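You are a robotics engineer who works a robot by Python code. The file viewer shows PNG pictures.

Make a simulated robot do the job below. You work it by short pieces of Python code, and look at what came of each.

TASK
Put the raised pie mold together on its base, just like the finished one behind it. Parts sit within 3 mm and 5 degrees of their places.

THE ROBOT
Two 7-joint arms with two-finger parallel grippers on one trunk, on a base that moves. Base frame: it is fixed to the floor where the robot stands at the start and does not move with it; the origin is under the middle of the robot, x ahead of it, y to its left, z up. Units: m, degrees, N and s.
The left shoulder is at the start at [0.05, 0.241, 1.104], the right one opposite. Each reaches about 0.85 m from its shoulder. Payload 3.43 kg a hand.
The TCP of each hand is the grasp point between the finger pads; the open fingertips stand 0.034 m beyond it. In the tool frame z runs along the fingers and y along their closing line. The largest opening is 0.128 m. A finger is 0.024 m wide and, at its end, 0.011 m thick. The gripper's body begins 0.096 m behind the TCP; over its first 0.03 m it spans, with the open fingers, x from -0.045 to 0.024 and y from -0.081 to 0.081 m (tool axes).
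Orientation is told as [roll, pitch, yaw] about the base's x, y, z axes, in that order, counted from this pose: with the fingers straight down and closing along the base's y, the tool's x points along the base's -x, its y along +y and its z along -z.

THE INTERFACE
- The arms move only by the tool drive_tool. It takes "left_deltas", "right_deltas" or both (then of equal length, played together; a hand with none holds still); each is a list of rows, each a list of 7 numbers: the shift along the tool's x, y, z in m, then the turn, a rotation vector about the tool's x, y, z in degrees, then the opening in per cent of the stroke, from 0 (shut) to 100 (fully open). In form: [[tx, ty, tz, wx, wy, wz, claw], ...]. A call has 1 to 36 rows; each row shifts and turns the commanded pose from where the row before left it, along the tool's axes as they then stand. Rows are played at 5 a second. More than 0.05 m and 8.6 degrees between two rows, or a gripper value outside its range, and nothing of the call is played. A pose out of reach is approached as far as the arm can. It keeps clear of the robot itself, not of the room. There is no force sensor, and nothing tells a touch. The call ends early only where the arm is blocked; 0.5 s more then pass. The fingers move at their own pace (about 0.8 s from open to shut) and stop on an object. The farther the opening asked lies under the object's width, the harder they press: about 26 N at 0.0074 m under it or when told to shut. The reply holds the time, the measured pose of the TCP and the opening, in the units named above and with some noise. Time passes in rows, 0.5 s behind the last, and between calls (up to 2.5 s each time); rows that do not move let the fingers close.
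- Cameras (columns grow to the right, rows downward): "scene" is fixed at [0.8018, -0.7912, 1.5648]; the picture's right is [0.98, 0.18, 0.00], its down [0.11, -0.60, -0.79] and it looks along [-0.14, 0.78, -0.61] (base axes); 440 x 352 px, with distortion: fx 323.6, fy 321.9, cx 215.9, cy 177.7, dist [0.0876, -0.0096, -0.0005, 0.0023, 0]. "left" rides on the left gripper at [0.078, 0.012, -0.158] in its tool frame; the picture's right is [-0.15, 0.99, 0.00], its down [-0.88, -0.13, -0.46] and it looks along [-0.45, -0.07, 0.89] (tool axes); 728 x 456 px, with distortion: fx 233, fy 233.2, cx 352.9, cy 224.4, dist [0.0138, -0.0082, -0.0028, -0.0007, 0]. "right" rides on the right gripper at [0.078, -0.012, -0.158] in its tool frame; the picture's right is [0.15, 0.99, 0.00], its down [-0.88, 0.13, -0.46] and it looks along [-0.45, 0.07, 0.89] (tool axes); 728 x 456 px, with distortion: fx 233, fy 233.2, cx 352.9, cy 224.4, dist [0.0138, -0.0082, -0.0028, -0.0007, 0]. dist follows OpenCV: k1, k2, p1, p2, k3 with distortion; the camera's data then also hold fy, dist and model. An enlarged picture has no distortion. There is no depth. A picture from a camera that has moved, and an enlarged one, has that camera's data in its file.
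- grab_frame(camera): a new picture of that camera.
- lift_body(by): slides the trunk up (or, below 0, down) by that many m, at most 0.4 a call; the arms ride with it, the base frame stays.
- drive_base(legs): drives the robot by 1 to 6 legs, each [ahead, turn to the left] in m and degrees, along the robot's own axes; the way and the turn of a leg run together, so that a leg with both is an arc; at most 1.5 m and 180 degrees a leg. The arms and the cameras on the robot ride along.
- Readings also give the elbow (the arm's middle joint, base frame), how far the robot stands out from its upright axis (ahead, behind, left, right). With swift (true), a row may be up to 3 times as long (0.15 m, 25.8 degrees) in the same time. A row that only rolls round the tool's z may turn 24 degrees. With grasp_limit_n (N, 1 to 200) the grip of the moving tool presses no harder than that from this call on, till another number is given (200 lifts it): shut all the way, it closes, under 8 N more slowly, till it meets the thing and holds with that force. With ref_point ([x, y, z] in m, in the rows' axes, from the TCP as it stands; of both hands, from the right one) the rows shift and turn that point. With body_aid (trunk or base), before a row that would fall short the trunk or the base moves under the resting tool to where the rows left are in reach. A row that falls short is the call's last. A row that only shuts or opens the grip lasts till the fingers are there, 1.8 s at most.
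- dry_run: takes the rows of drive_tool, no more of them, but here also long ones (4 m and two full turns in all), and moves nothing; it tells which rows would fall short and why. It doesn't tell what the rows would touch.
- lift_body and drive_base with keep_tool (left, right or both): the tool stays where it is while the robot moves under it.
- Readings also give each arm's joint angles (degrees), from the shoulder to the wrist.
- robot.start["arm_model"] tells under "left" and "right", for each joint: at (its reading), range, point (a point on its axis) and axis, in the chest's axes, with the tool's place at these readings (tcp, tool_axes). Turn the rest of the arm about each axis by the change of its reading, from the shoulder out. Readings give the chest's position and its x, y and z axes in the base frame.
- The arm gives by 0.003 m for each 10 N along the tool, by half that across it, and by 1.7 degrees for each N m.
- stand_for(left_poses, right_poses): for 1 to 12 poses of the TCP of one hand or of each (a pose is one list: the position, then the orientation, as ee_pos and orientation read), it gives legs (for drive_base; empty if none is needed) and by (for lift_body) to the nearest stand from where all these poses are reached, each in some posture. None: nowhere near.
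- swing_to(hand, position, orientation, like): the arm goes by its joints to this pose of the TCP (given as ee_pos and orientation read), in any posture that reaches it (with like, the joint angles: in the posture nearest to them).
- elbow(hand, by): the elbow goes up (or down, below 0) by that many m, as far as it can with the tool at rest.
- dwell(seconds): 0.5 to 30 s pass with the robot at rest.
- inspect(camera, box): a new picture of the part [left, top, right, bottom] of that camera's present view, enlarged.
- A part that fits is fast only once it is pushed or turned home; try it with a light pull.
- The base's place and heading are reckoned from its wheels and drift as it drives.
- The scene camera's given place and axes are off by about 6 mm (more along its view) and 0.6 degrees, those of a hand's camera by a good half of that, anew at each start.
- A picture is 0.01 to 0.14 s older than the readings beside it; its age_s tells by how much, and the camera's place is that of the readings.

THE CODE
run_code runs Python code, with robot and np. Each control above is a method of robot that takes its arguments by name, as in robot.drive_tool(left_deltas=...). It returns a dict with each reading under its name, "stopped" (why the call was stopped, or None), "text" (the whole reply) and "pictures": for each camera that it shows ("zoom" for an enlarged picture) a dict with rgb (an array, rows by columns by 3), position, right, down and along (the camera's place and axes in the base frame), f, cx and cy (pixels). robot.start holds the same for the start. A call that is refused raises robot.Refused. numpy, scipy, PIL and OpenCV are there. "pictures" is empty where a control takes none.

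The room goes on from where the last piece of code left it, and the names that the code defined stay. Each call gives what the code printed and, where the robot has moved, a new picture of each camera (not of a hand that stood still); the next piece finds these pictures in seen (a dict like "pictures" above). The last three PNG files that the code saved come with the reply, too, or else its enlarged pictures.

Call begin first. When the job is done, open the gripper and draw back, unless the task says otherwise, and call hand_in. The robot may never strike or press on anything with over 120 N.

Request:
begin()

```text
The code runs in /workdir/runs/start0.
time: 0.0
left_ee_pos: [0.3292, 0.2935, 1.1511]
left_orientation: [0.0, 0.0, 0.0]
left_finger_gap: 0.128
left_joint angles: [-7.8, 131.5, 40.7, 105.4, -41.6, 101.2, -141.1]
left_elbow: [0.0926, 0.4633, 1.3159]
right_ee_pos: [0.2968, -0.067, 1.2073]
right_orientation: [0.1, -0.1, 0.0]
right_finger_gap: 0.1279
right_joint angles: [130.6, 20.4, -72.5, 91.7, -46.6, 115.2, -92.4]
right_elbow: [0.2678, -0.3301, 1.3018]
trunk travel left (down, up): [-0.275, 0.126]
robot x, y, heading: [-0.0004, 0.0008, 0.1]
stands out: [0.377, 0.28, 0.54, 0.397]
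chest position: [0.0008, 0.0005, 1.1031]
chest axes: [[1.0, 0.0, 0.0], [0.0, 1.0, 0.0], [0.0, 0.0, 1.0]]
at 0 s; pictures: scene, right, left
```

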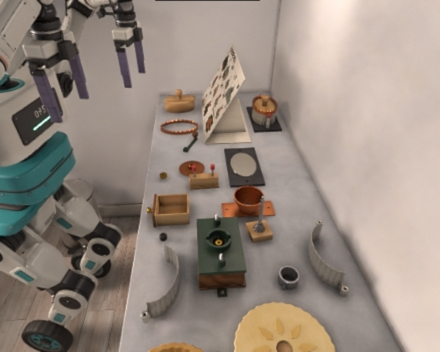

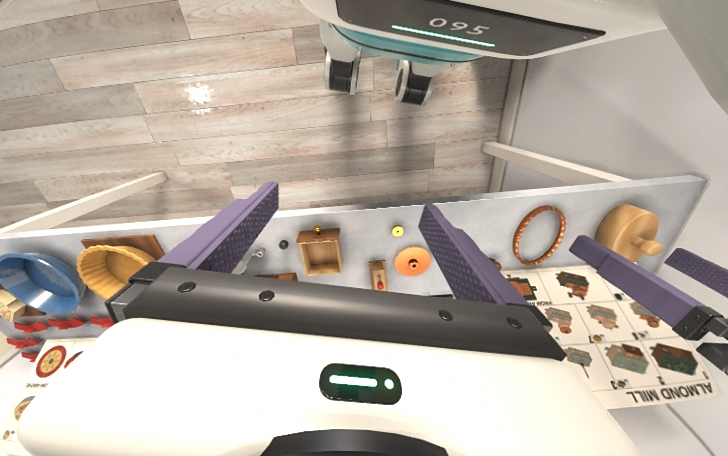

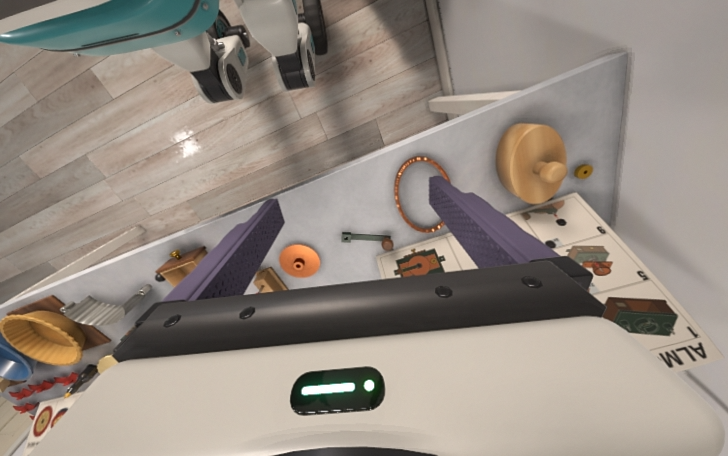

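```python
import json, time
for k,v in robot.start.items():
    if k!='pictures' and k!='text': print(k, v)
for k,v in robot.start['pictures'].items():
    print(k, {a:b for a,b in v.items() if a!='rgb'})
r=robot.inspect(camera='scene', box=[130,30,330,190])
r=robot.inspect(camera='scene', box=[130,180,370,352])
print(r['text'])
```

```text
stopped None
time 0.0
left_ee_pos [0.3292, 0.2935, 1.1511]
left_orientation [0.0, 0.0, 0.0]
left_finger_gap 0.128
left_joint angles [-7.8, 131.5, 40.7, 105.4, -41.6, 101.2, -141.1]
left_elbow [0.0926, 0.4633, 1.3159]
right_ee_pos [0.2968, -0.067, 1.2073]
right_orientation [0.1, -0.1, 0.0]
right_finger_gap 0.1279
right_joint angles [130.6, 20.4, -72.5, 91.7, -46.6, 115.2, -92.4]
right_elbow [0.2678, -0.3301, 1.3018]
trunk travel left (down, up) [-0.275, 0.126]
robot x, y, heading [-0.0004, 0.0008, 0.1]
stands out [0.377, 0.28, 0.54, 0.397]
chest position [0.0008, 0.0005, 1.1031]
chest axes [[1.0, 0.0, 0.0], [0.0, 1.0, 0.0], [0.0, 0.0, 1.0]]
arm_model {'left': {'at': [-7.8, 131.46, 40.73, 105.42, -41.59, 101.16, -141.13], 'range': [[-66.0, 170.0], [-23.0, 147.0], [-147.0, 147.0], [2.0, 144.0], [-164.0, 164.0], [-115.0, 115.0], [-172.0, 172.0]], 'point': [[0.05, 0.1767, 0.0], [0.05, 0.2411, 0.0], [0.0584, 0.3108, 0.061], [0.0942, 0.4648, 0.211], [0.1736, 0.4179, 0.2442], [0.3294, 0.2923, 0.2837], [0.3294, 0.2923, 0.2287]], 'axis': [[0.0, -1.0, 0.0], [0.9907, 0.0, -0.1358], [-0.0899, -0.7495, -0.6559], [0.5694, 0.5017, -0.6513], [-0.7638, 0.6157, -0.1935], [0.6276, 0.7786, 0.0001], [0.0, -0.0001, 1.0]], 'slides': [False, False, False, False, False, False, False], 'tcp': [0.3294, 0.2923, 0.0477], 'tool_axes': [[-1.0, 0.0001, 0.0], [0.0001, 1.0, 0.0001], [0.0, 0.0001, -1.0]]}, 'right': {'at': [130.62, 20.45, -72.52, 91.65, -46.6, 115.16, -92.42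], 'range': [[-66.0, 170.0], [-23.0, 147.0], [-147.0, 147.0], [2.0, 144.0], [-164.0, 164.0], [-115.0, 115.0], [-172.0, 172.0]], 'point': [[0.05, -0.1768, 0.0], [0.05, -0.2412, 0.0], [0.1161, -0.2736, 0.0567], [0.2716, -0.3316, 0.198], [0.2894, -0.2513, 0.2514], [0.297, -0.067, 0.3386], [0.2971, -0.0669, 0.2836]], 'axis': [[0.0, -1.0, 0.0], [0.651, 0.0, -0.7591], [0.7112, -0.3494, 0.61], [-0.7006, -0.2814, 0.6557], [0.0369, 0.9035, 0.4271], [-0.9991, 0.0417, -0.0018], [0.0019, 0.002, -1.0]], 'slides': [False, False, False, False, False, False, False], 'tcp': [0.2974, -0.0665, 0.1026], 'tool_axes': [[-1.0, -0.0006, -0.0019], [-0.0006, 1.0, 0.002], [0.0019, 0.002, -1.0]]}}
scene {'position': array([ 0.8018, -0.7912,  1.5648]), 'right': array([0.9837, 0.1799, 0.    ]), 'down': array([ 0.1104, -0.6039, -0.7893]), 'along': array([-0.142 ,  0.7765, -0.614 ]), 'f': 323.6, 'cx': 215.9, 'cy': 177.7, 'fy': 321.9, 'dist': array([ 0.0876, -0.0096, -0.0005,  0.0023,  0.    ]), 'model': 'radial', 'age_s': 0.051}
right {'position': array([ 0.22  , -0.0778,  1.3651]), 'right': array([-0.1465,  0.9892,  0.0026]), 'down': array([0.8798, 0.129 , 0.4576]), 'along': array([ 0.4523,  0.0694, -0.8891]), 'f': 233.0, 'cx': 352.9, 'cy': 224.4, 'fy': 233.2, 'dist': array([ 0.0138, -0.0082, -0.0028, -0.0007,  0.    ]), 'model': 'radial', 'age_s': 0.025}
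left {'position': array([0.2517, 0.304 , 1.3104]), 'right': array([1.473e-01, 9.891e-01, 4.000e-04]), 'down': array([ 0.8803, -0.1313,  0.4558]), 'along': array([ 0.4509, -0.0668, -0.89  ]), 'f': 233.0, 'cx': 352.9, 'cy': 224.4, 'fy': 233.2, 'dist': array([ 0.0138, -0.0082, -0.0028, -0.0007,  0.    ]), 'model': 'radial', 'age_s': 0.049}
1.86 times; it has an f, cx and cy of its own
at 0 s; pictures: 002_zoom.png, 003_zoom.png
```

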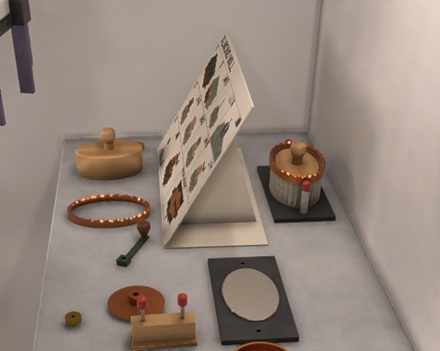

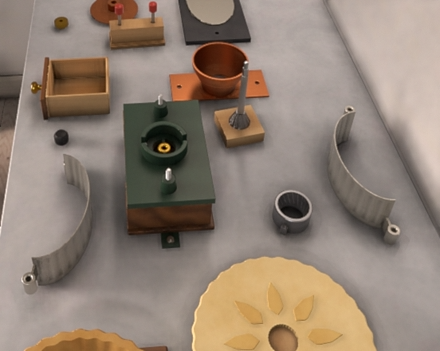

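```python
from PIL import Image
import cv2
def save(p,name,scale=2):
    im=Image.fromarray(p['rgb'] if isinstance(p,dict) else p)
    if scale!=1: im=im.resize((int(im.width*scale),int(im.height*scale)),Image.LANCZOS)
    im.save(name)
def zoom(cam,box,name=None,scale=2):
    r=robot.inspect(camera=cam,box=[int(b) for b in box])
    p=r['pictures']['zoom']
    if name: save(p,name,scale)
    return p
z1=zoom('scene',[230,82,300,138],'a.png')
z2=zoom('scene',[210,138,280,194],'b.png')
z3=zoom('scene',[160,145,230,201],'c.png')
print({a:b for a,b in z1.items() if a!='rgb'})
```

```text
{'position': array([ 0.8018, -0.7912,  1.5648]), 'right': array([0.9837, 0.1799, 0.    ]), 'down': array([ 0.1104, -0.6039, -0.7893]), 'along': array([-0.142 ,  0.7765, -0.614 ]), 'f': 2033.9, 'cx': -85.6, 'cy': 599.5, 'age_s': 0.051}
at 0 s; pictures: a.png, b.png, c.png
```

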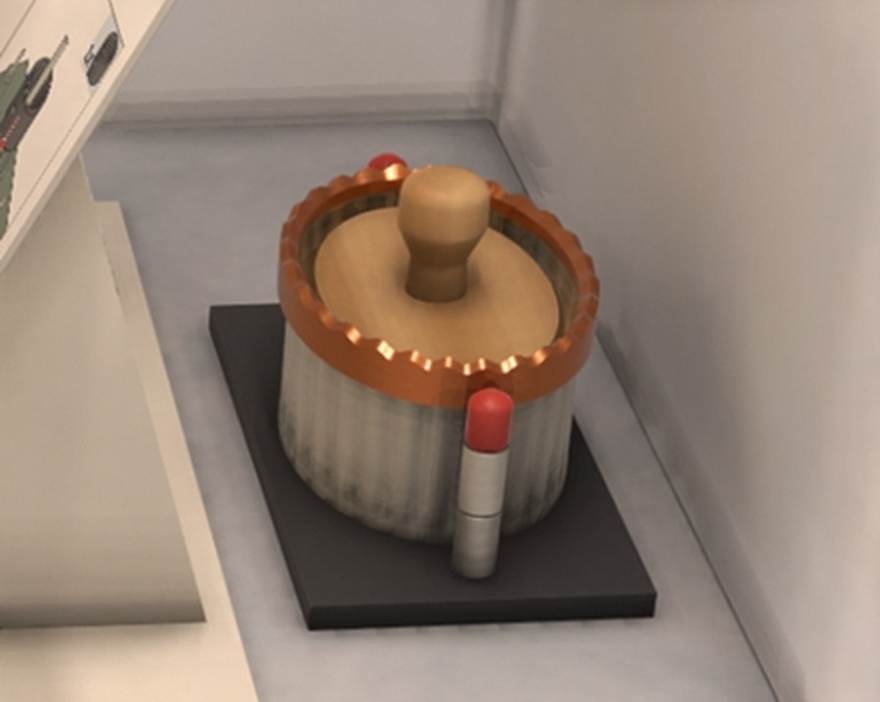

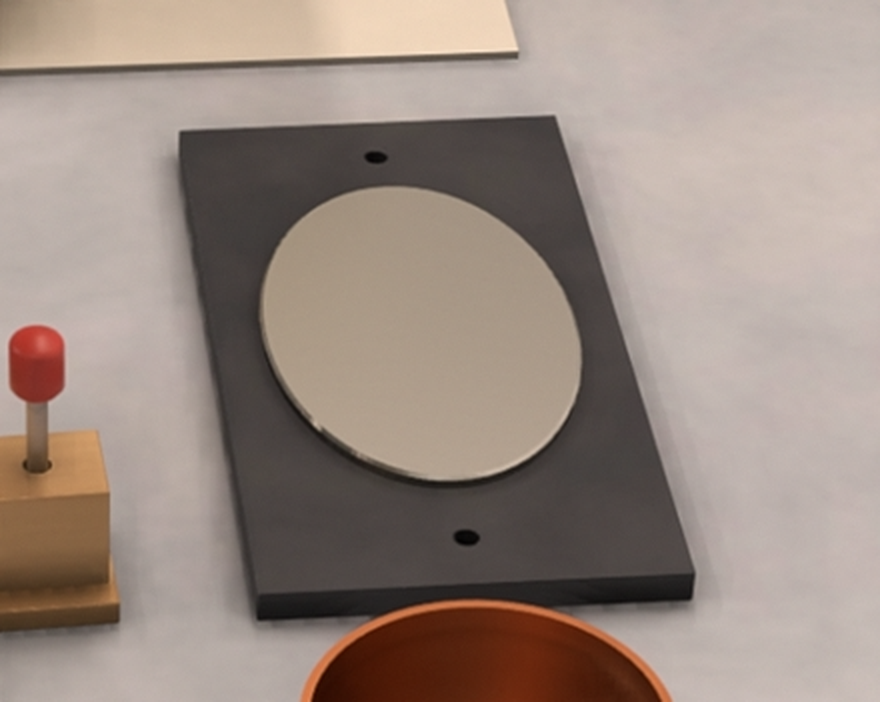

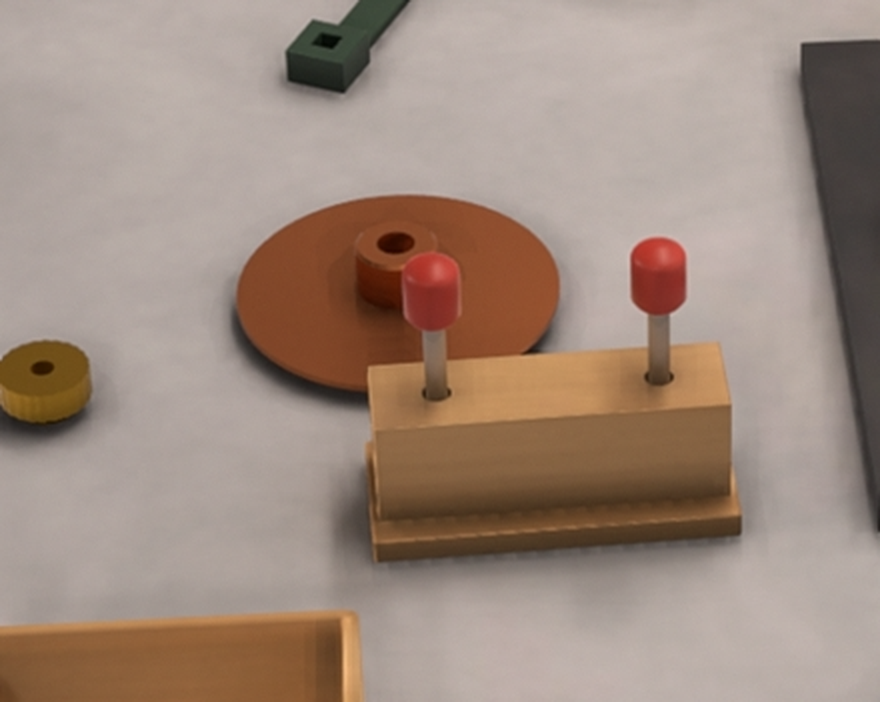

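```python
z4=zoom('scene',[115,240,215,325],'a.png')
z5=zoom('scene',[275,215,375,300],'b.png')
z6=zoom('scene',[145,82,220,142],'c.png')
```

```text
at 0 s; pictures: a.png, b.png, c.png
```

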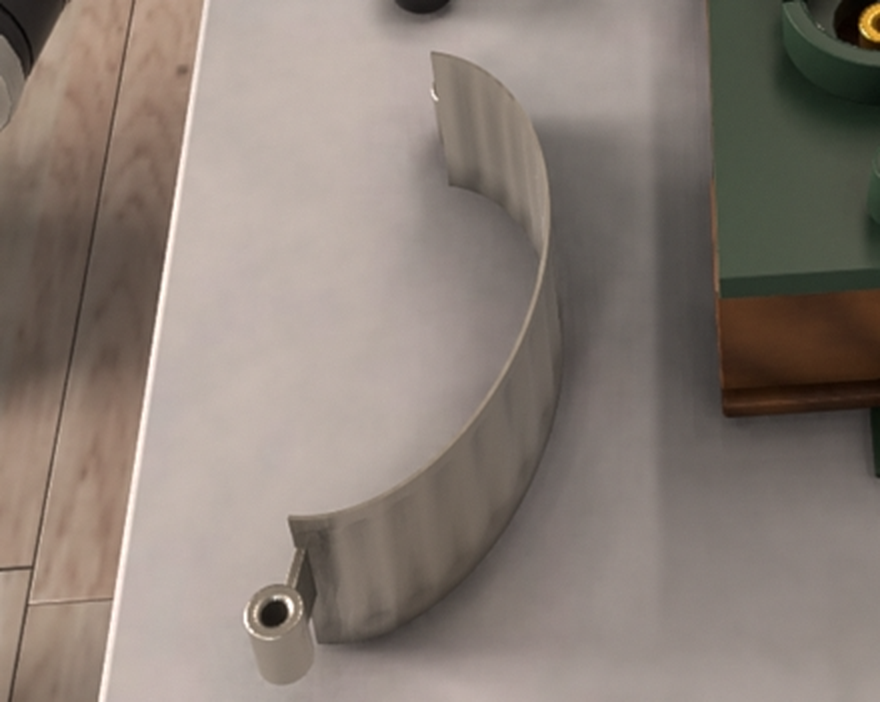

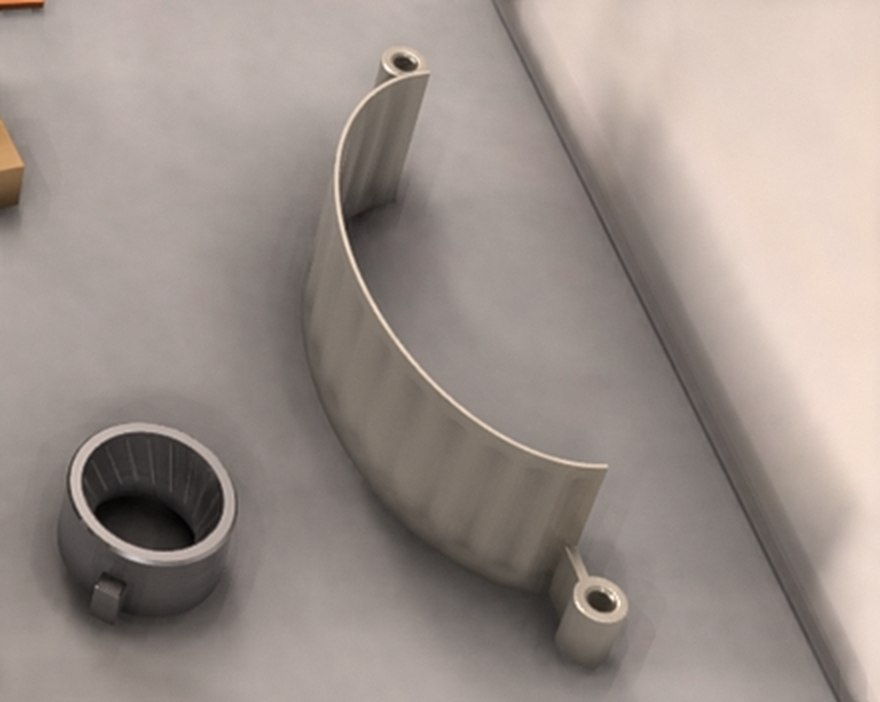

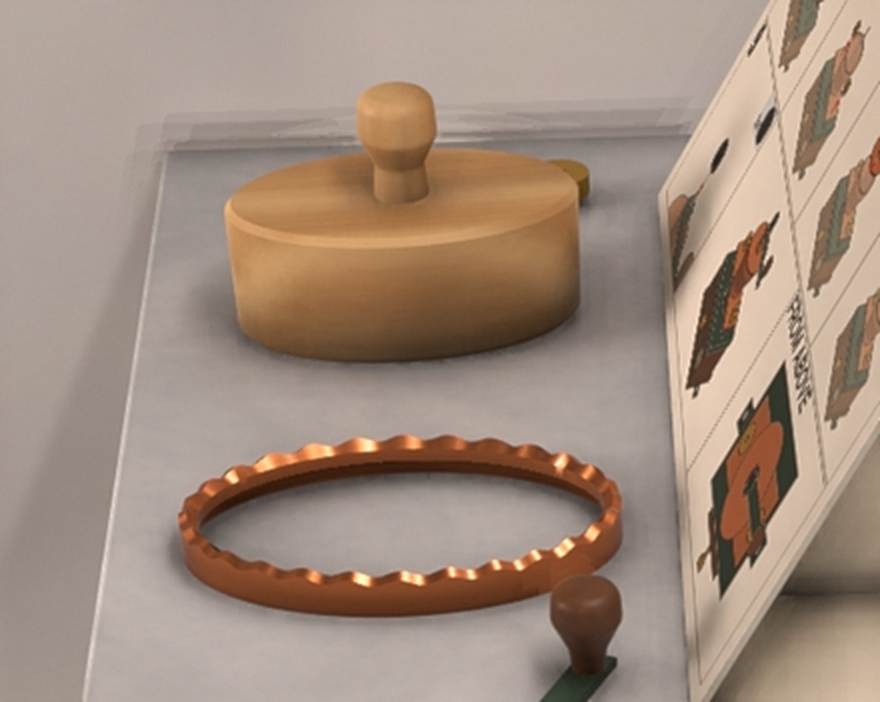

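```python
from scipy.spatial.transform import Rotation as Rot
from scipy.optimize import least_squares
np.set_printoptions(precision=4,suppress=True,linewidth=150)
def ray(p,uv):
    uv=np.array(uv,float).reshape(-1,2)
    f=p['f'];fy=p.get('fy',f)
    if 'dist' in p and p['dist'] is not None:
        K=np.array([[f,0,p['cx']],[0,fy,p['cy']],[0,0,1]])
        n=cv2.undistortPoints(uv.reshape(-1,1,2),K,np.array(p['dist'],float)).reshape(-1,2)
    else:
        n=np.c_[(uv[:,0]-p['cx'])/f,(uv[:,1]-p['cy'])/fy]
    d=n[:,:1]*p['right']+n[:,1:]*p['down']+p['along']
    d/=np.linalg.norm(d,axis=1,keepdims=True)
    return d if len(d)>1 else d[0]
def proj(p,X):
    X=np.array(X,float).reshape(-1,3)-p['position']
    c=np.c_[X@p['right'],X@p['down'],X@p['along']]
    f=p['f'];fy=p.get('fy',f)
    x=c[:,0]/c[:,2];y=c[:,1]/c[:,2]
    if 'dist' in p and p['dist'] is not None:
        k1,k2,p1,p2,k3=p['dist'];r2=x*x+y*y;k=1+k1*r2+k2*r2**2+k3*r2**3
        x,y=x*k+2*p1*x*y+p2*(r2+2*x*x), y*k+p1*(r2+2*y*y)+2*p2*x*y
    o=np.c_[f*x+p['cx'],fy*y+p['cy']]
    return o if len(o)>1 else o[0]
def onz(p,uv,z):
    d=ray(p,uv); 
    t=(z-p['position'][2])/d[...,2]
    return p['position']+d*np.asarray(t)[...,None]
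def tri(obs):
    A=np.zeros((3,3));b=np.zeros(3)
    for p,uv in obs:
        d=ray(p,uv);M=np.eye(3)-np.outer(d,d);A+=M;b+=M@p['position']
    X=np.linalg.solve(A,b)
    res=[np.linalg.norm(np.cross(X-p['position'],ray(p,uv))) for p,uv in obs]
    return X,np.array(res)
S=robot.start['pictures']
h=lambda u,v,s=2:((u+.5)/s-.5,(v+.5)/s-.5)
print(tri([(z3,h(42,368)),(S['right'],(398,230.5))]))
print(tri([(z3,h(396,243)),(S['right'],(413,265)),(S['left'],(298,264))]))
print(tri([(z3,h(327,41)),(S['left'],(347,237))]))
print(tri([(z6,h(397,90)),(S['left'],(553,172)),(S['right'],(653,247))]))
```

```text
(array([0.4617, 0.0636, 0.8826]), array([0.0051, 0.0051]))
(array([0.5491, 0.1301, 0.8862]), array([0.0053, 0.0069, 0.0054]))
(array([0.4955, 0.2519, 0.8749]), array([0.0052, 0.0052]))
(array([0.3832, 0.5746, 0.9698]), array([0.0037, 0.0056, 0.0077]))
at 0 s; pictures: none, as the robot has not moved
```

```python
zt=0.865
def P(n,p,u,v,z): print(n, onz(p,h(u,v),z))
P('base hole -y',z2,466,537,zt+.01);P('base hole +y',z2,376,157,zt+.01)
for c in [(257,597),(694,573),(556,116),(180,131)]: P('base corner',z2,*c,zt+.01)
for c in [(308,607),(655,592),(210,307)]: P('model corner',z1,*c,zt+.01)
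P('A bottom -y',z4,318,643,zt);P('A bottom +y',z4,450,185,zt)
P('B bottom -y',z5,555,592,zt);P('B bottom +y',z5,397,200,zt)
for z in [.04,.05,.06,.07]:
    P('A top -y',z4,290,517,zt+z);P('A top +y',z4,432,52,zt+z)
P('pin holder',z3,375,561,zt);P('pin holder',z3,741,533,zt)
P('ring',z6,182,550,zt);P('ring',z6,620,540,zt);P('ring',z6,400,615,zt)
P('plug',z6,238,320,zt);P('plug',z6,578,305,zt);P('plug',z6,400,360,zt)
s=S['scene']
for n,c in [('tab edge',(120,350)),('tab edge',(160,94)),('tab back',(280,92)),('tab back',(402,350)),('card foot',(205,143)),('card foot',(252,141)),('mill',(199,289)),('mill',(245,287)),('burr',(289,280)),('shaft',(260,235)),('hopper',(248,208)),('drawer',(172,215)),('pie lid',(283,345))]:
    print(n,onz(s,c,zt))
```

```text
base hole -y [0.7499 0.0829 0.875 ]
base hole +y [0.7022 0.268  0.875 ]
base corner [0.6973 0.0468 0.875 ]
base corner [0.8125 0.0783 0.875 ]
base corner [0.7553 0.3018 0.875 ]
base corner [0.6397 0.2717 0.875 ]
model corner [0.7433 0.433  0.875 ]
model corner [0.8591 0.4646 0.875 ]
model corner [0.6858 0.6575 0.875 ]
A bottom -y [ 0.5869 -0.4373  0.865 ]
A bottom +y [ 0.577  -0.2853  0.865 ]
B bottom -y [ 1.0102 -0.2789  0.865 ]
B bottom +y [ 0.9738 -0.1304  0.865 ]
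A top -y [ 0.5801 -0.4253  0.905 ]
A top +y [ 0.5692 -0.2665  0.905 ]
A top -y [ 0.5835 -0.4309  0.915 ]
A top +y [ 0.5727 -0.2745  0.915 ]
A top -y [ 0.5868 -0.4364  0.925 ]
A top +y [ 0.5763 -0.2824  0.925 ]
A top -y [ 0.5902 -0.442   0.935 ]
A top +y [ 0.5798 -0.2904  0.935 ]
pin holder [0.5656 0.0128 0.865 ]
pin holder [0.6605 0.0421 0.865 ]
ring [0.3405 0.3906 0.865 ]
ring [0.4988 0.4272 0.865 ]
ring [0.4328 0.3592 0.865 ]
plug [0.3035 0.5778 0.865 ]
plug [0.4377 0.6164 0.865 ]
plug [0.3787 0.5549 0.865 ]
tab edge [ 0.55   -0.5113  0.865 ]
tab edge [0.2232 0.7459 0.865 ]
tab back [0.8389 0.8818 0.865 ]
tab back [ 1.1134 -0.4016  0.865 ]
card foot [0.5544 0.314  0.865 ]
card foot [0.7415 0.3636 0.865 ]
mill [ 0.6789 -0.3478  0.865 ]
mill [ 0.7878 -0.322   0.865 ]
burr [ 0.8924 -0.2818  0.865 ]
shaft [ 0.8119 -0.1471  0.865 ]
hopper [ 0.7669 -0.0412  0.865 ]
drawer [ 0.5414 -0.1142  0.865 ]
pie lid [ 0.8792 -0.4416  0.865 ]
at 0 s; pictures: none, as the robot has not moved
```

```python
z=zoom('scene',[0,0,200,352],'a.png')
for pose in [[0.726,0.175,0.93,0,0,14.7],[0.95,-0.21,0.92,0,0,14.7],[0.95,-0.21,0.92,0,0,104.7],[0.95,-0.21,0.92,0,0,-75.3],[0.63,-0.35,0.92,0,0,104.7]]:
    for hand in ['left','right']:
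        try:
            r=robot.stand_for(**{hand+'_poses':[pose]})
            print(hand,pose,r['text'])
        except Exception as e: print(hand,e)
```

```text
left [0.726, 0.175, 0.93, 0, 0, 14.7] legs: [[0.225, 0.0]]
by: 0.0
right [0.726, 0.175, 0.93, 0, 0, 14.7] legs: [[0.0, 33.7], [0.2704, 0.0], [0.0, -18.7]]
by: 0.0
left [0.95, -0.21, 0.92, 0, 0, 14.7] legs: [[0.0, -56.3], [0.5408, 0.0], [0.0, 26.3]]
by: 0.0
right [0.95, -0.21, 0.92, 0, 0, 14.7] legs: [[0.0, -33.7], [0.2704, 0.0], [0.0, 93.7]]
by: 0.0
left [0.95, -0.21, 0.92, 0, 0, 104.7] legs: [[0.0, -56.3], [0.5408, 0.0], [0.0, 26.3]]
by: 0.0
right [0.95, -0.21, 0.92, 0, 0, 104.7] legs: [[0.0, -33.7], [0.2704, 0.0], [0.0, 93.7]]
by: 0.0
left [0.95, -0.21, 0.92, 0, 0, -75.3] legs: [[0.0, -56.3], [0.5408, 0.0], [0.0, 26.3]]
by: 0.0
right [0.95, -0.21, 0.92, 0, 0, -75.3] legs: [[0.0, -33.7], [0.2704, 0.0], [0.0, 93.7]]
by: 0.0
left [0.63, -0.35, 0.92, 0, 0, 104.7] legs: [[0.0, -53.1], [0.375, 0.0], [0.0, 53.1]]
by: 0.0
right [0.63, -0.35, 0.92, 0, 0, 104.7] legs: [[0.15, 0.0]]
by: 0.0
at 0 s; pictures: scene, a.png
```

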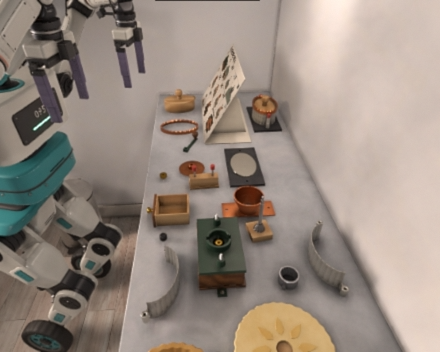

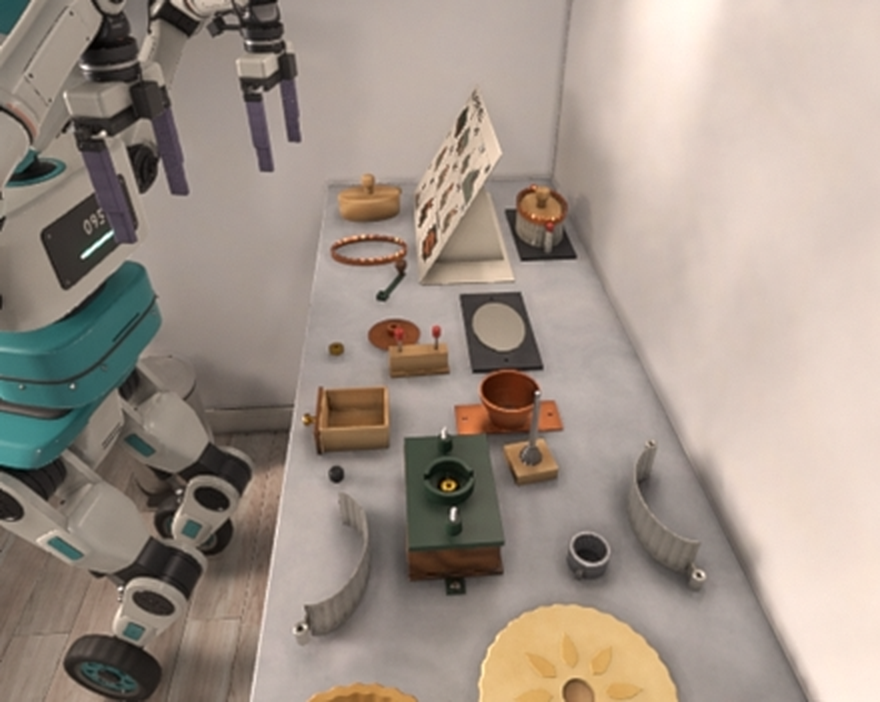

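```python
R0=np.diag([-1.,1,-1])
def Rof(o): return Rot.from_euler('xyz',o,degrees=True).as_matrix()@R0
def Oof(R): return Rot.from_matrix(R@R0.T).as_euler('xyz',degrees=True)
last={'r':robot.start}
def upd(r): last['r']=r; return r
def pose(hand,r=None):
    r=r or last['r']; return np.array(r[hand+'_ee_pos']),Rof(r[hand+'_orientation'])
cmd={k:pose(k) for k in ['left','right']}
grip={'left':100,'right':100}
def rows_to(p0,Ra,p1,Rb,g,step=0.04,astep=7,nmin=1):
    rv=Rot.from_matrix(Ra.T@Rb).as_rotvec()
    n=int(max(nmin,np.ceil(np.linalg.norm(p1-p0)/step-1e-9),np.ceil(np.degrees(np.linalg.norm(rv))/astep-1e-9)))
    rows=[];R=Ra
    for i in range(n):
        rows.append(list(map(float,list(R.T@(p1-p0)/n)+list(np.degrees(rv)/n)+[g])))
        R=R@Rot.from_rotvec(rv/n).as_matrix()
    return rows
def show(r=None,hands=('left','right')):
    r=r or last['r']
    for k in hands: print(k,r[k+'_ee_pos'],r[k+'_orientation'],'gap',r[k+'_finger_gap'],'q',r[k+'_joint angles'],'elb',r[k+'_elbow'])
    print('t',r['time'],'base',r['robot x, y, heading'],'chest',r['chest position'],'stopped',r['stopped'])
zoom('right',[280,0,728,200],'a.png')
zoom('left',[0,0,360,220],'b.png')
p=S['right']
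for uv in [(400,62),(345,45),(325,25),(470,57),(490,57),(600,35),(365,28)]:
    print(uv,[onz(p,uv,z)[:2] for z in (0.75,0.85,0.95)])
p=S['left']
for uv in [(0,45),(60,52),(150,47),(195,35),(218,10)]:
    print(uv,[onz(p,uv,z)[:2] for z in (0.75,0.85,0.95)])
```

```text
(400, 62) [array([0.1263, 0.0137]), array([ 0.1415, -0.0012]), array([ 0.1568, -0.016 ])]
(345, 45) [array([ 0.1147, -0.1084]), array([ 0.1318, -0.1034]), array([ 0.1489, -0.0984])]
(325, 25) [array([ 0.0883, -0.1531]), array([ 0.1097, -0.1409]), array([ 0.1312, -0.1286])]
(470, 57) [array([0.0958, 0.1612]), array([0.116 , 0.1224]), array([0.1362, 0.0835])]
(490, 57) [array([0.0895, 0.204 ]), array([0.1107, 0.1582]), array([0.1319, 0.1124])]
(600, 35) [array([0.0181, 0.4191]), array([0.0509, 0.3383]), array([0.0838, 0.2575])]
(365, 28) [array([ 0.0809, -0.0713]), array([ 0.1035, -0.0724]), array([ 0.1261, -0.0734])]
(0, 45) [array([ 0.0422, -0.3707]), array([ 0.0796, -0.2503]), array([ 0.117 , -0.1299])]
(60, 52) [array([ 0.0774, -0.2514]), array([ 0.1085, -0.1523]), array([ 0.1396, -0.0532])]
(150, 47) [array([ 0.0988, -0.0693]), array([ 0.1261, -0.0026]), array([0.1534, 0.064 ])]
(195, 35) [array([0.0943, 0.0253]), array([0.1224, 0.0751]), array([0.1505, 0.1248])]
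(218, 10) [array([0.0663, 0.0832]), array([0.0994, 0.1226]), array([0.1325, 0.162 ])]
at 0 s; pictures: a.png, b.png
```

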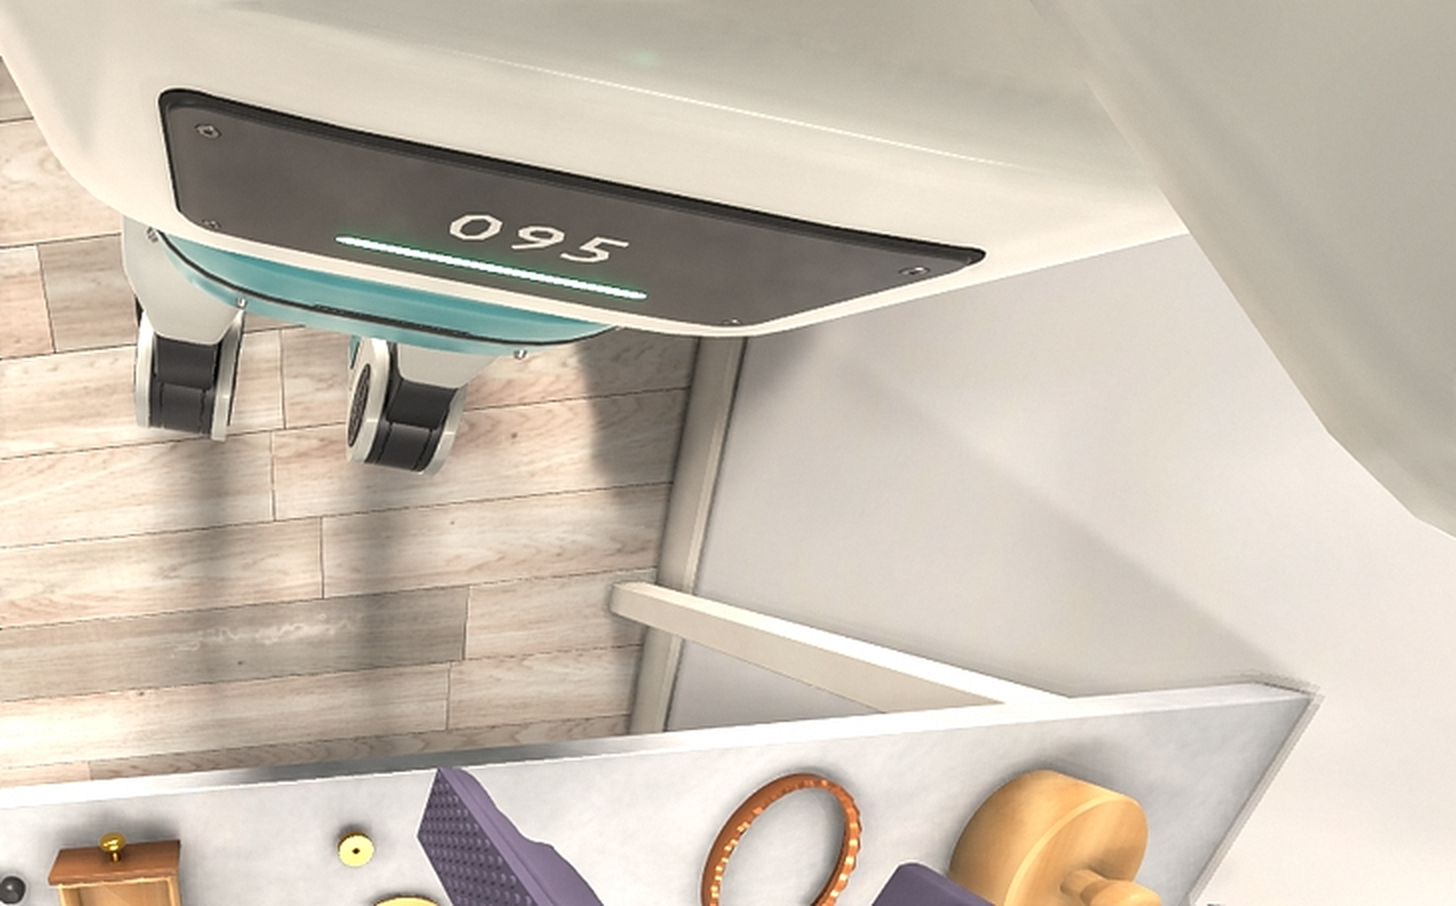

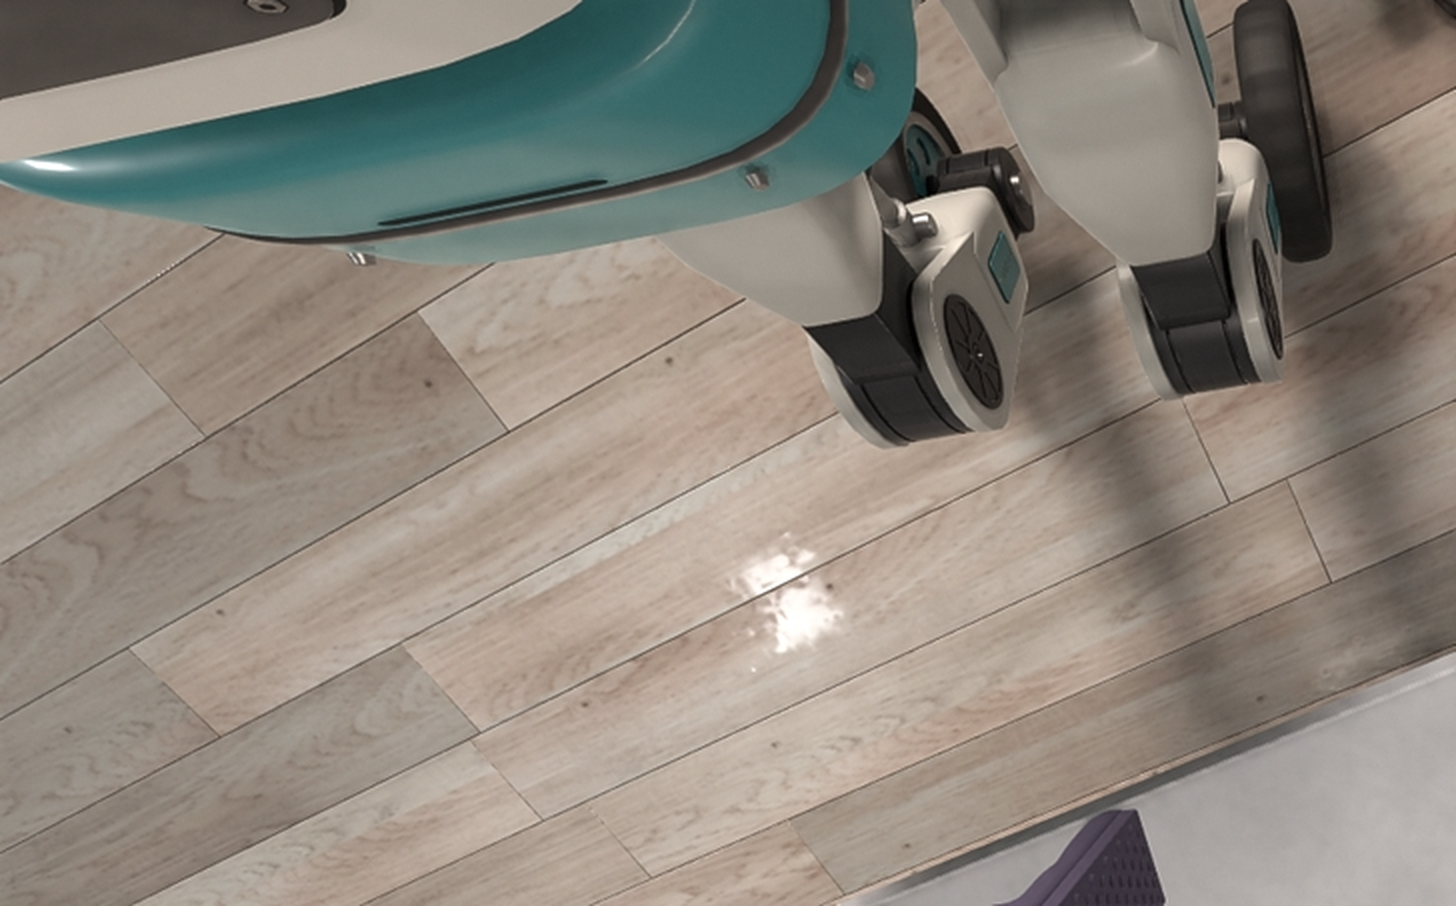

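```python
th=np.radians(14.7)
V=np.array([np.cos(th),np.sin(th),0]);U=np.array([-np.sin(th),np.cos(th),0]);Z=np.array([0,0,1.])
def W(v,u,z): return v*V+u*U+z*Z
def T(p): p=np.array(p); return np.stack([p@V,p@U,p[...,2]],-1)
for uv in [(100,224.5),(300,209.5),(400,203.5),(600,188),(700,180)]:
    print(T(onz(S['right'],uv,zt)))
r=upd(robot.drive_base(legs=[[0.19,0],[0,45]]))
show()
```

```text
[ 0.3844 -0.7598  0.865 ]
[ 0.3967 -0.2762  0.865 ]
[ 0.4073 -0.0439  0.865 ]
[0.4212 0.4012 0.865 ]
[0.4278 0.6279 0.865 ]
left [0.3401, 0.4088, 1.1517] [-0.1, 0.0, 27.0] gap 0.128 q [-7.8, 131.5, 40.7, 105.4, -41.6, 101.2, -141.2] elb [0.0501, 0.4568, 1.3175]
right [0.475, 0.0757, 1.2068] [0.2, -0.1, 27.1] gap 0.1279 q [130.6, 20.4, -72.5, 91.6, -46.6, 115.2, -92.4] elb [0.5731, -0.1703, 1.3033]
t 7.0 base [0.1824, 0.0013, 27.0] chest [0.1797, -0.0009, 1.1047] stopped stopped in leg 2: the robot was blocked (the scanner: something stands in an arm's way); the commanded pose is now the measured one
at 7 s; pictures: scene, right, left
```

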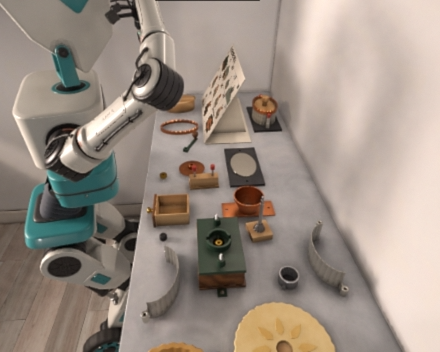

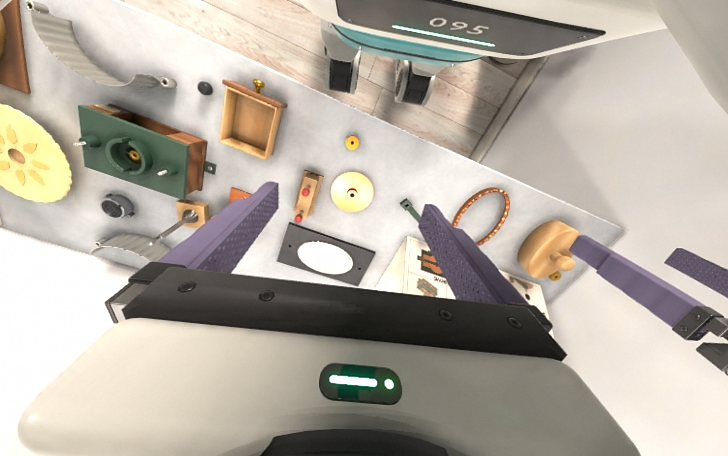

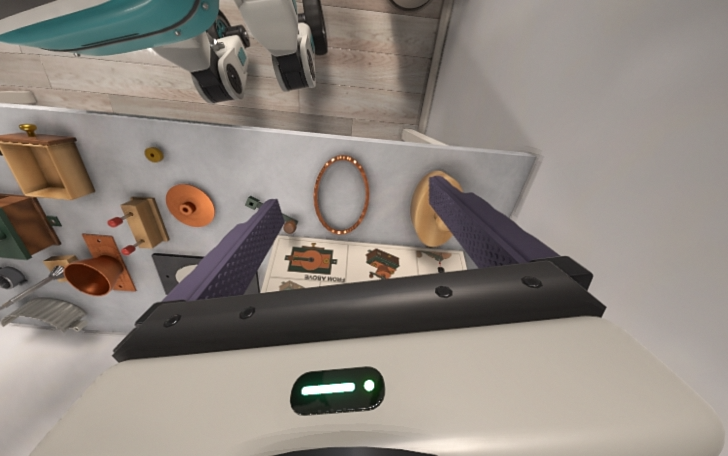

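```python
cmd={k:pose(k) for k in ['left','right']}
print(last['r']['text'])
zoom('scene',[80,0,300,176],'a.png')
zoom('left',[300,0,728,268],'b.png',1.5)
zoom('right',[0,0,430,270],'c.png')
```

```text
time: 7.0
left_ee_pos: [0.3401, 0.4088, 1.1517]
left_orientation: [-0.1, 0.0, 27.0]
left_finger_gap: 0.128
left_joint angles: [-7.8, 131.5, 40.7, 105.4, -41.6, 101.2, -141.2]
left_elbow: [0.0501, 0.4568, 1.3175]
right_ee_pos: [0.475, 0.0757, 1.2068]
right_orientation: [0.2, -0.1, 27.1]
right_finger_gap: 0.1279
right_joint angles: [130.6, 20.4, -72.5, 91.6, -46.6, 115.2, -92.4]
right_elbow: [0.5731, -0.1703, 1.3033]
trunk travel left (down, up): [-0.275, 0.126]
robot x, y, heading: [0.1824, 0.0013, 27.0]
stands out: [0.377, 0.28, 0.539, 0.397]
chest position: [0.1797, -0.0009, 1.1047]
chest axes: [[0.89, 0.456, 0.0], [-0.456, 0.89, 0.0], [0.0, 0.0, 1.0]]
stopped in leg 2: the robot was blocked (the scanner: something stands in an arm's way); the commanded pose is now the measured one
at 7 s; pictures: a.png, b.png, c.png
```

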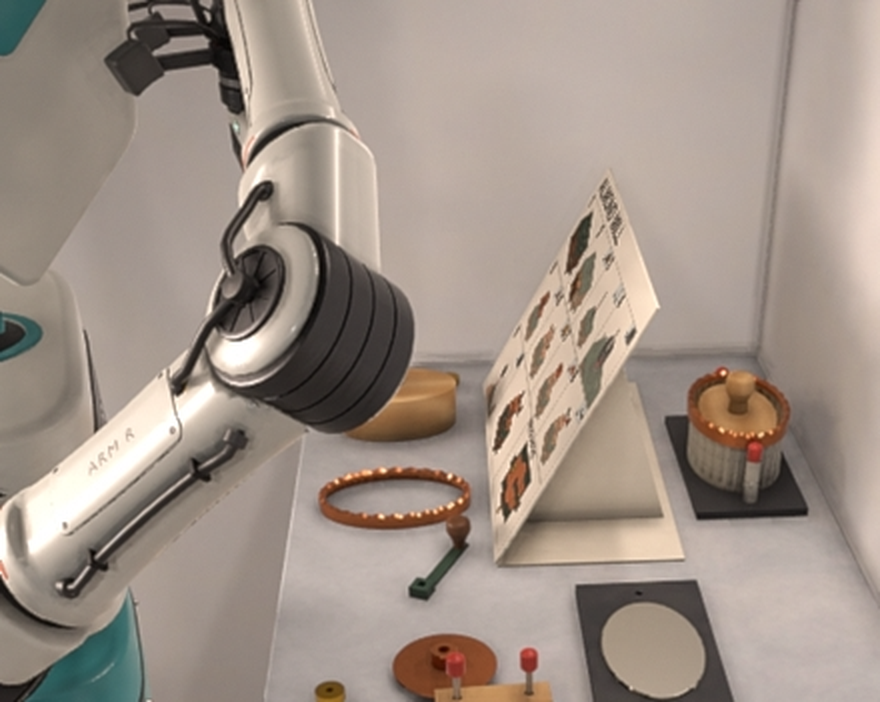

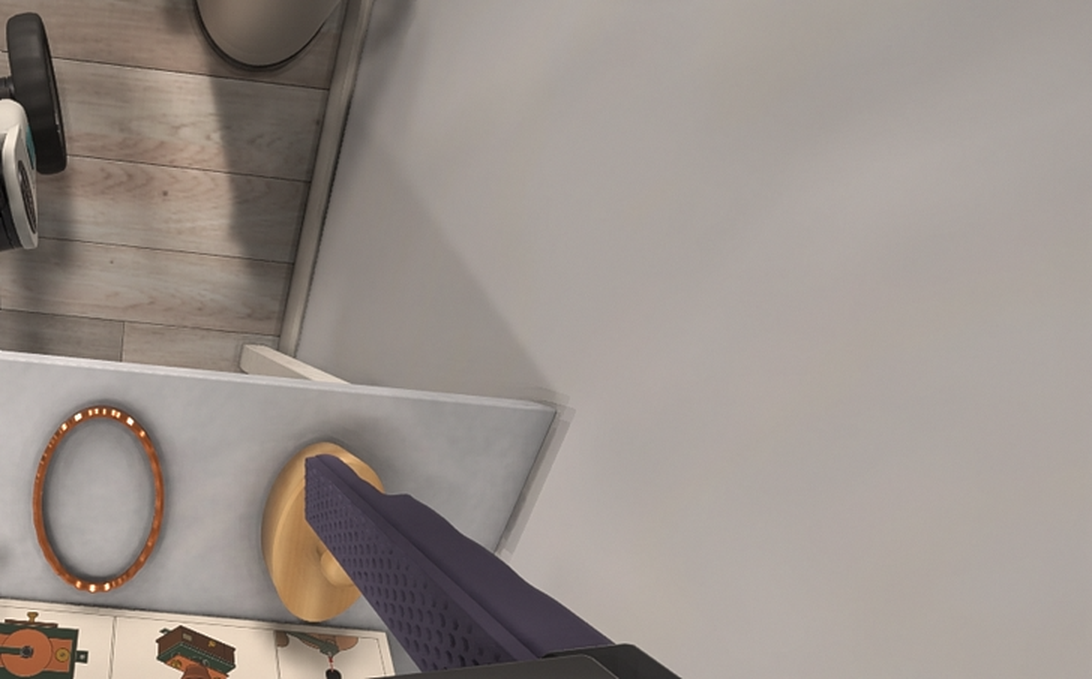

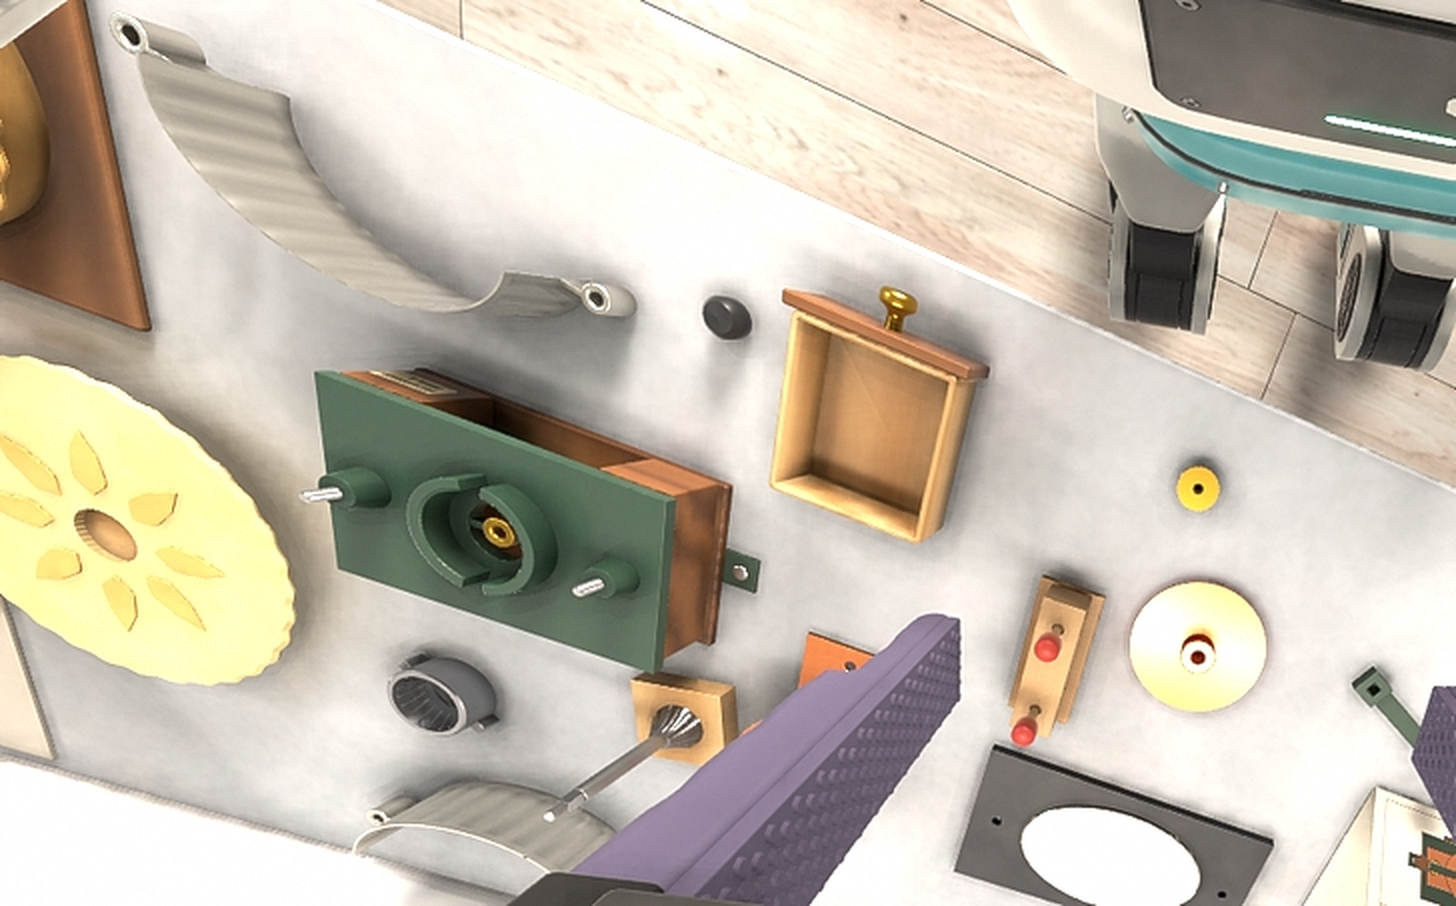

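```python
def plan(hand,targets,g=None,step=0.04,astep=7,nmin=1,frm=None):
    g=grip[hand] if g is None else g
    p,R=frm or cmd[hand]; rows=[]
    for (p1,R1) in targets:
        p1=np.array(p1,float); rows+=rows_to(p,R,p1,R1,g,step,astep,nmin); p,R=p1,R1
    return rows
def dry(hand,targets):
    rows=plan(hand,targets,step=9,astep=170)
    r=robot.dry_run(**{hand+'_deltas':rows}); print(r['text']); return r
def go(hand,targets,g=None,step=0.04,astep=7,nmin=1,quiet=False,hold=0,**kw):
    if g is not None: grip[hand]=g
    rows=plan(hand,targets,None,step,astep,nmin)+[[0,0,0,0,0,0,grip[hand]]]*hold
    for i in range(0,len(rows),36):
        r=upd(robot.drive_tool(**{hand+'_deltas':rows[i:i+36]},**kw))
        if r['stopped']:
            print('STOPPED',r['text']); cmd[hand]=pose(hand); raise RuntimeError('stopped')
    cmd[hand]=(np.array(targets[-1][0],float),targets[-1][1])
    p,R=pose(hand)
    e=p-cmd[hand][0]; ea=np.degrees(Rot.from_matrix(R@cmd[hand][1].T).as_rotvec())
    if not quiet: print(hand,'T',T(p),'err mm',np.round(T(e)*1000,1),'deg',np.round(T(ea),2),'gap',r[hand+'_finger_gap'],'q',r[hand+'_joint angles'],'elb',T(r[hand+'_elbow']),'chz',r['chest position'][2])
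    if np.linalg.norm(e)>0.006: print(r['text'])
    return r
def rot(ax,deg): return Rot.from_rotvec(np.array(ax)*np.radians(deg)).as_matrix()
p,R=cmd['right']
R1=rot(V,55)@Rof([0,0,14.7])
dry('right',[(p,R1)])
```

```text
every row is in reach
at 7 s; pictures: scene
```

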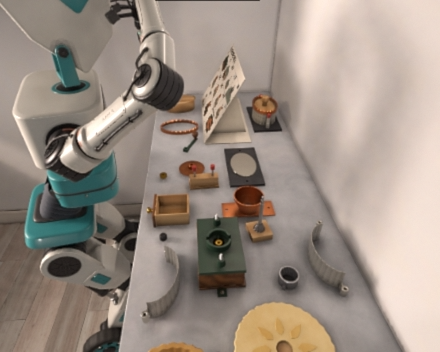

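```python
r=go('right',[(p+W(0,-0.03,-0.02),R1)])
```

```text
right T [ 0.4794 -0.0788  1.1858] err mm [ 0.7 -1.5 -1. ] deg [-0.3  0.  -0.2] gap 0.1279 q [110.7, 68.3, -59.5, 128.8, -45.6, 65.9, -92.6] elb [ 0.4489 -0.5179  1.1604] chz 1.1043
at 9 s; pictures: scene, right
```

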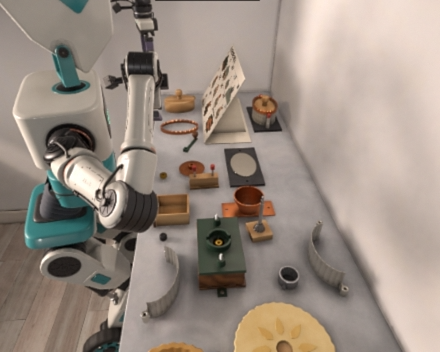

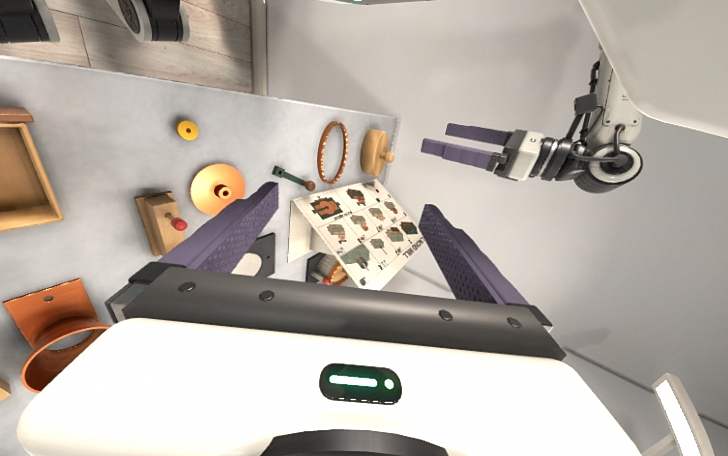

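```python
pa=seen['right']
zoom('right',[540,320,728,456],'a.png',1)
print(T(pa['position']),T(ray(pa,(668,375))),T(ray(pa,(690,440))))
R2=rot(Z,-35)@rot(V,70)@Rof([0,0,14.7])
dry('right',[(W(0.50,-0.08,1.15),R2)])
```

```text
[ 0.4012 -0.212   1.2701] [0.4584 0.7415 0.4899] [0.5295 0.6488 0.5465]
right hand would fall short: row 1 (row 1: joint 4 at its end (1 is at the shoulder); short by 0.021 m and 18.0 degrees; the last pose is in reach with the trunk moved by -0.1 m; with body_aid the robot looks for a place from which the rows are in reach)
at 9 s; pictures: scene, a.png
```

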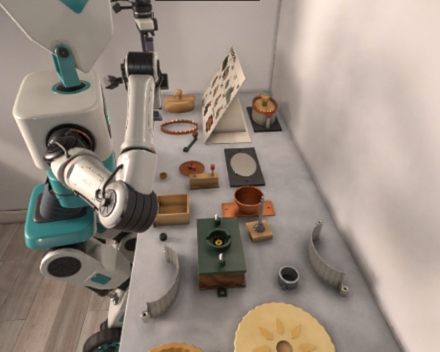

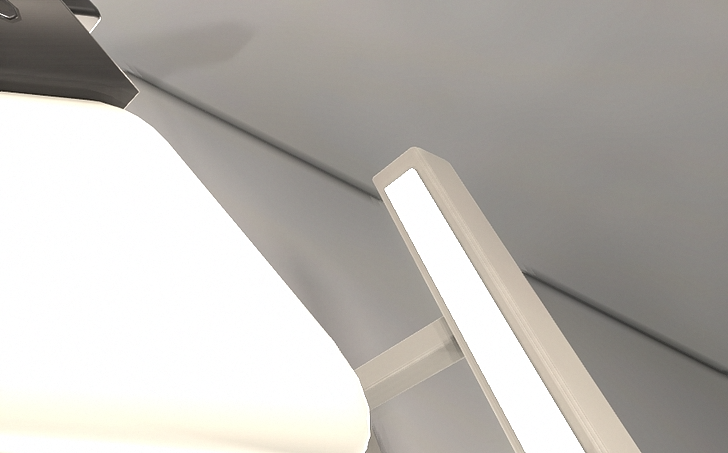

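```python
pa=zoom('right',[540,320,728,456])
R2=rot(Z,-10)@rot(V,55)@Rof([0,0,14.7])
r=go('right',[(W(0.56,-0.06,1.14),R2)])
pb=zoom('right',[540,260,728,456],'a.png',1)
```

```text
right T [ 0.5594 -0.0605  1.14  ] err mm [-0.6 -0.5  0. ] deg [-0.13 -0.18 -0.  ] gap 0.1279 q [105.8, 66.7, -68.4, 127.4, -61.7, 58.8, -89.6] elb [ 0.4629 -0.5141  1.1472] chz 1.1042
at 11 s; pictures: scene, right, a.png
```

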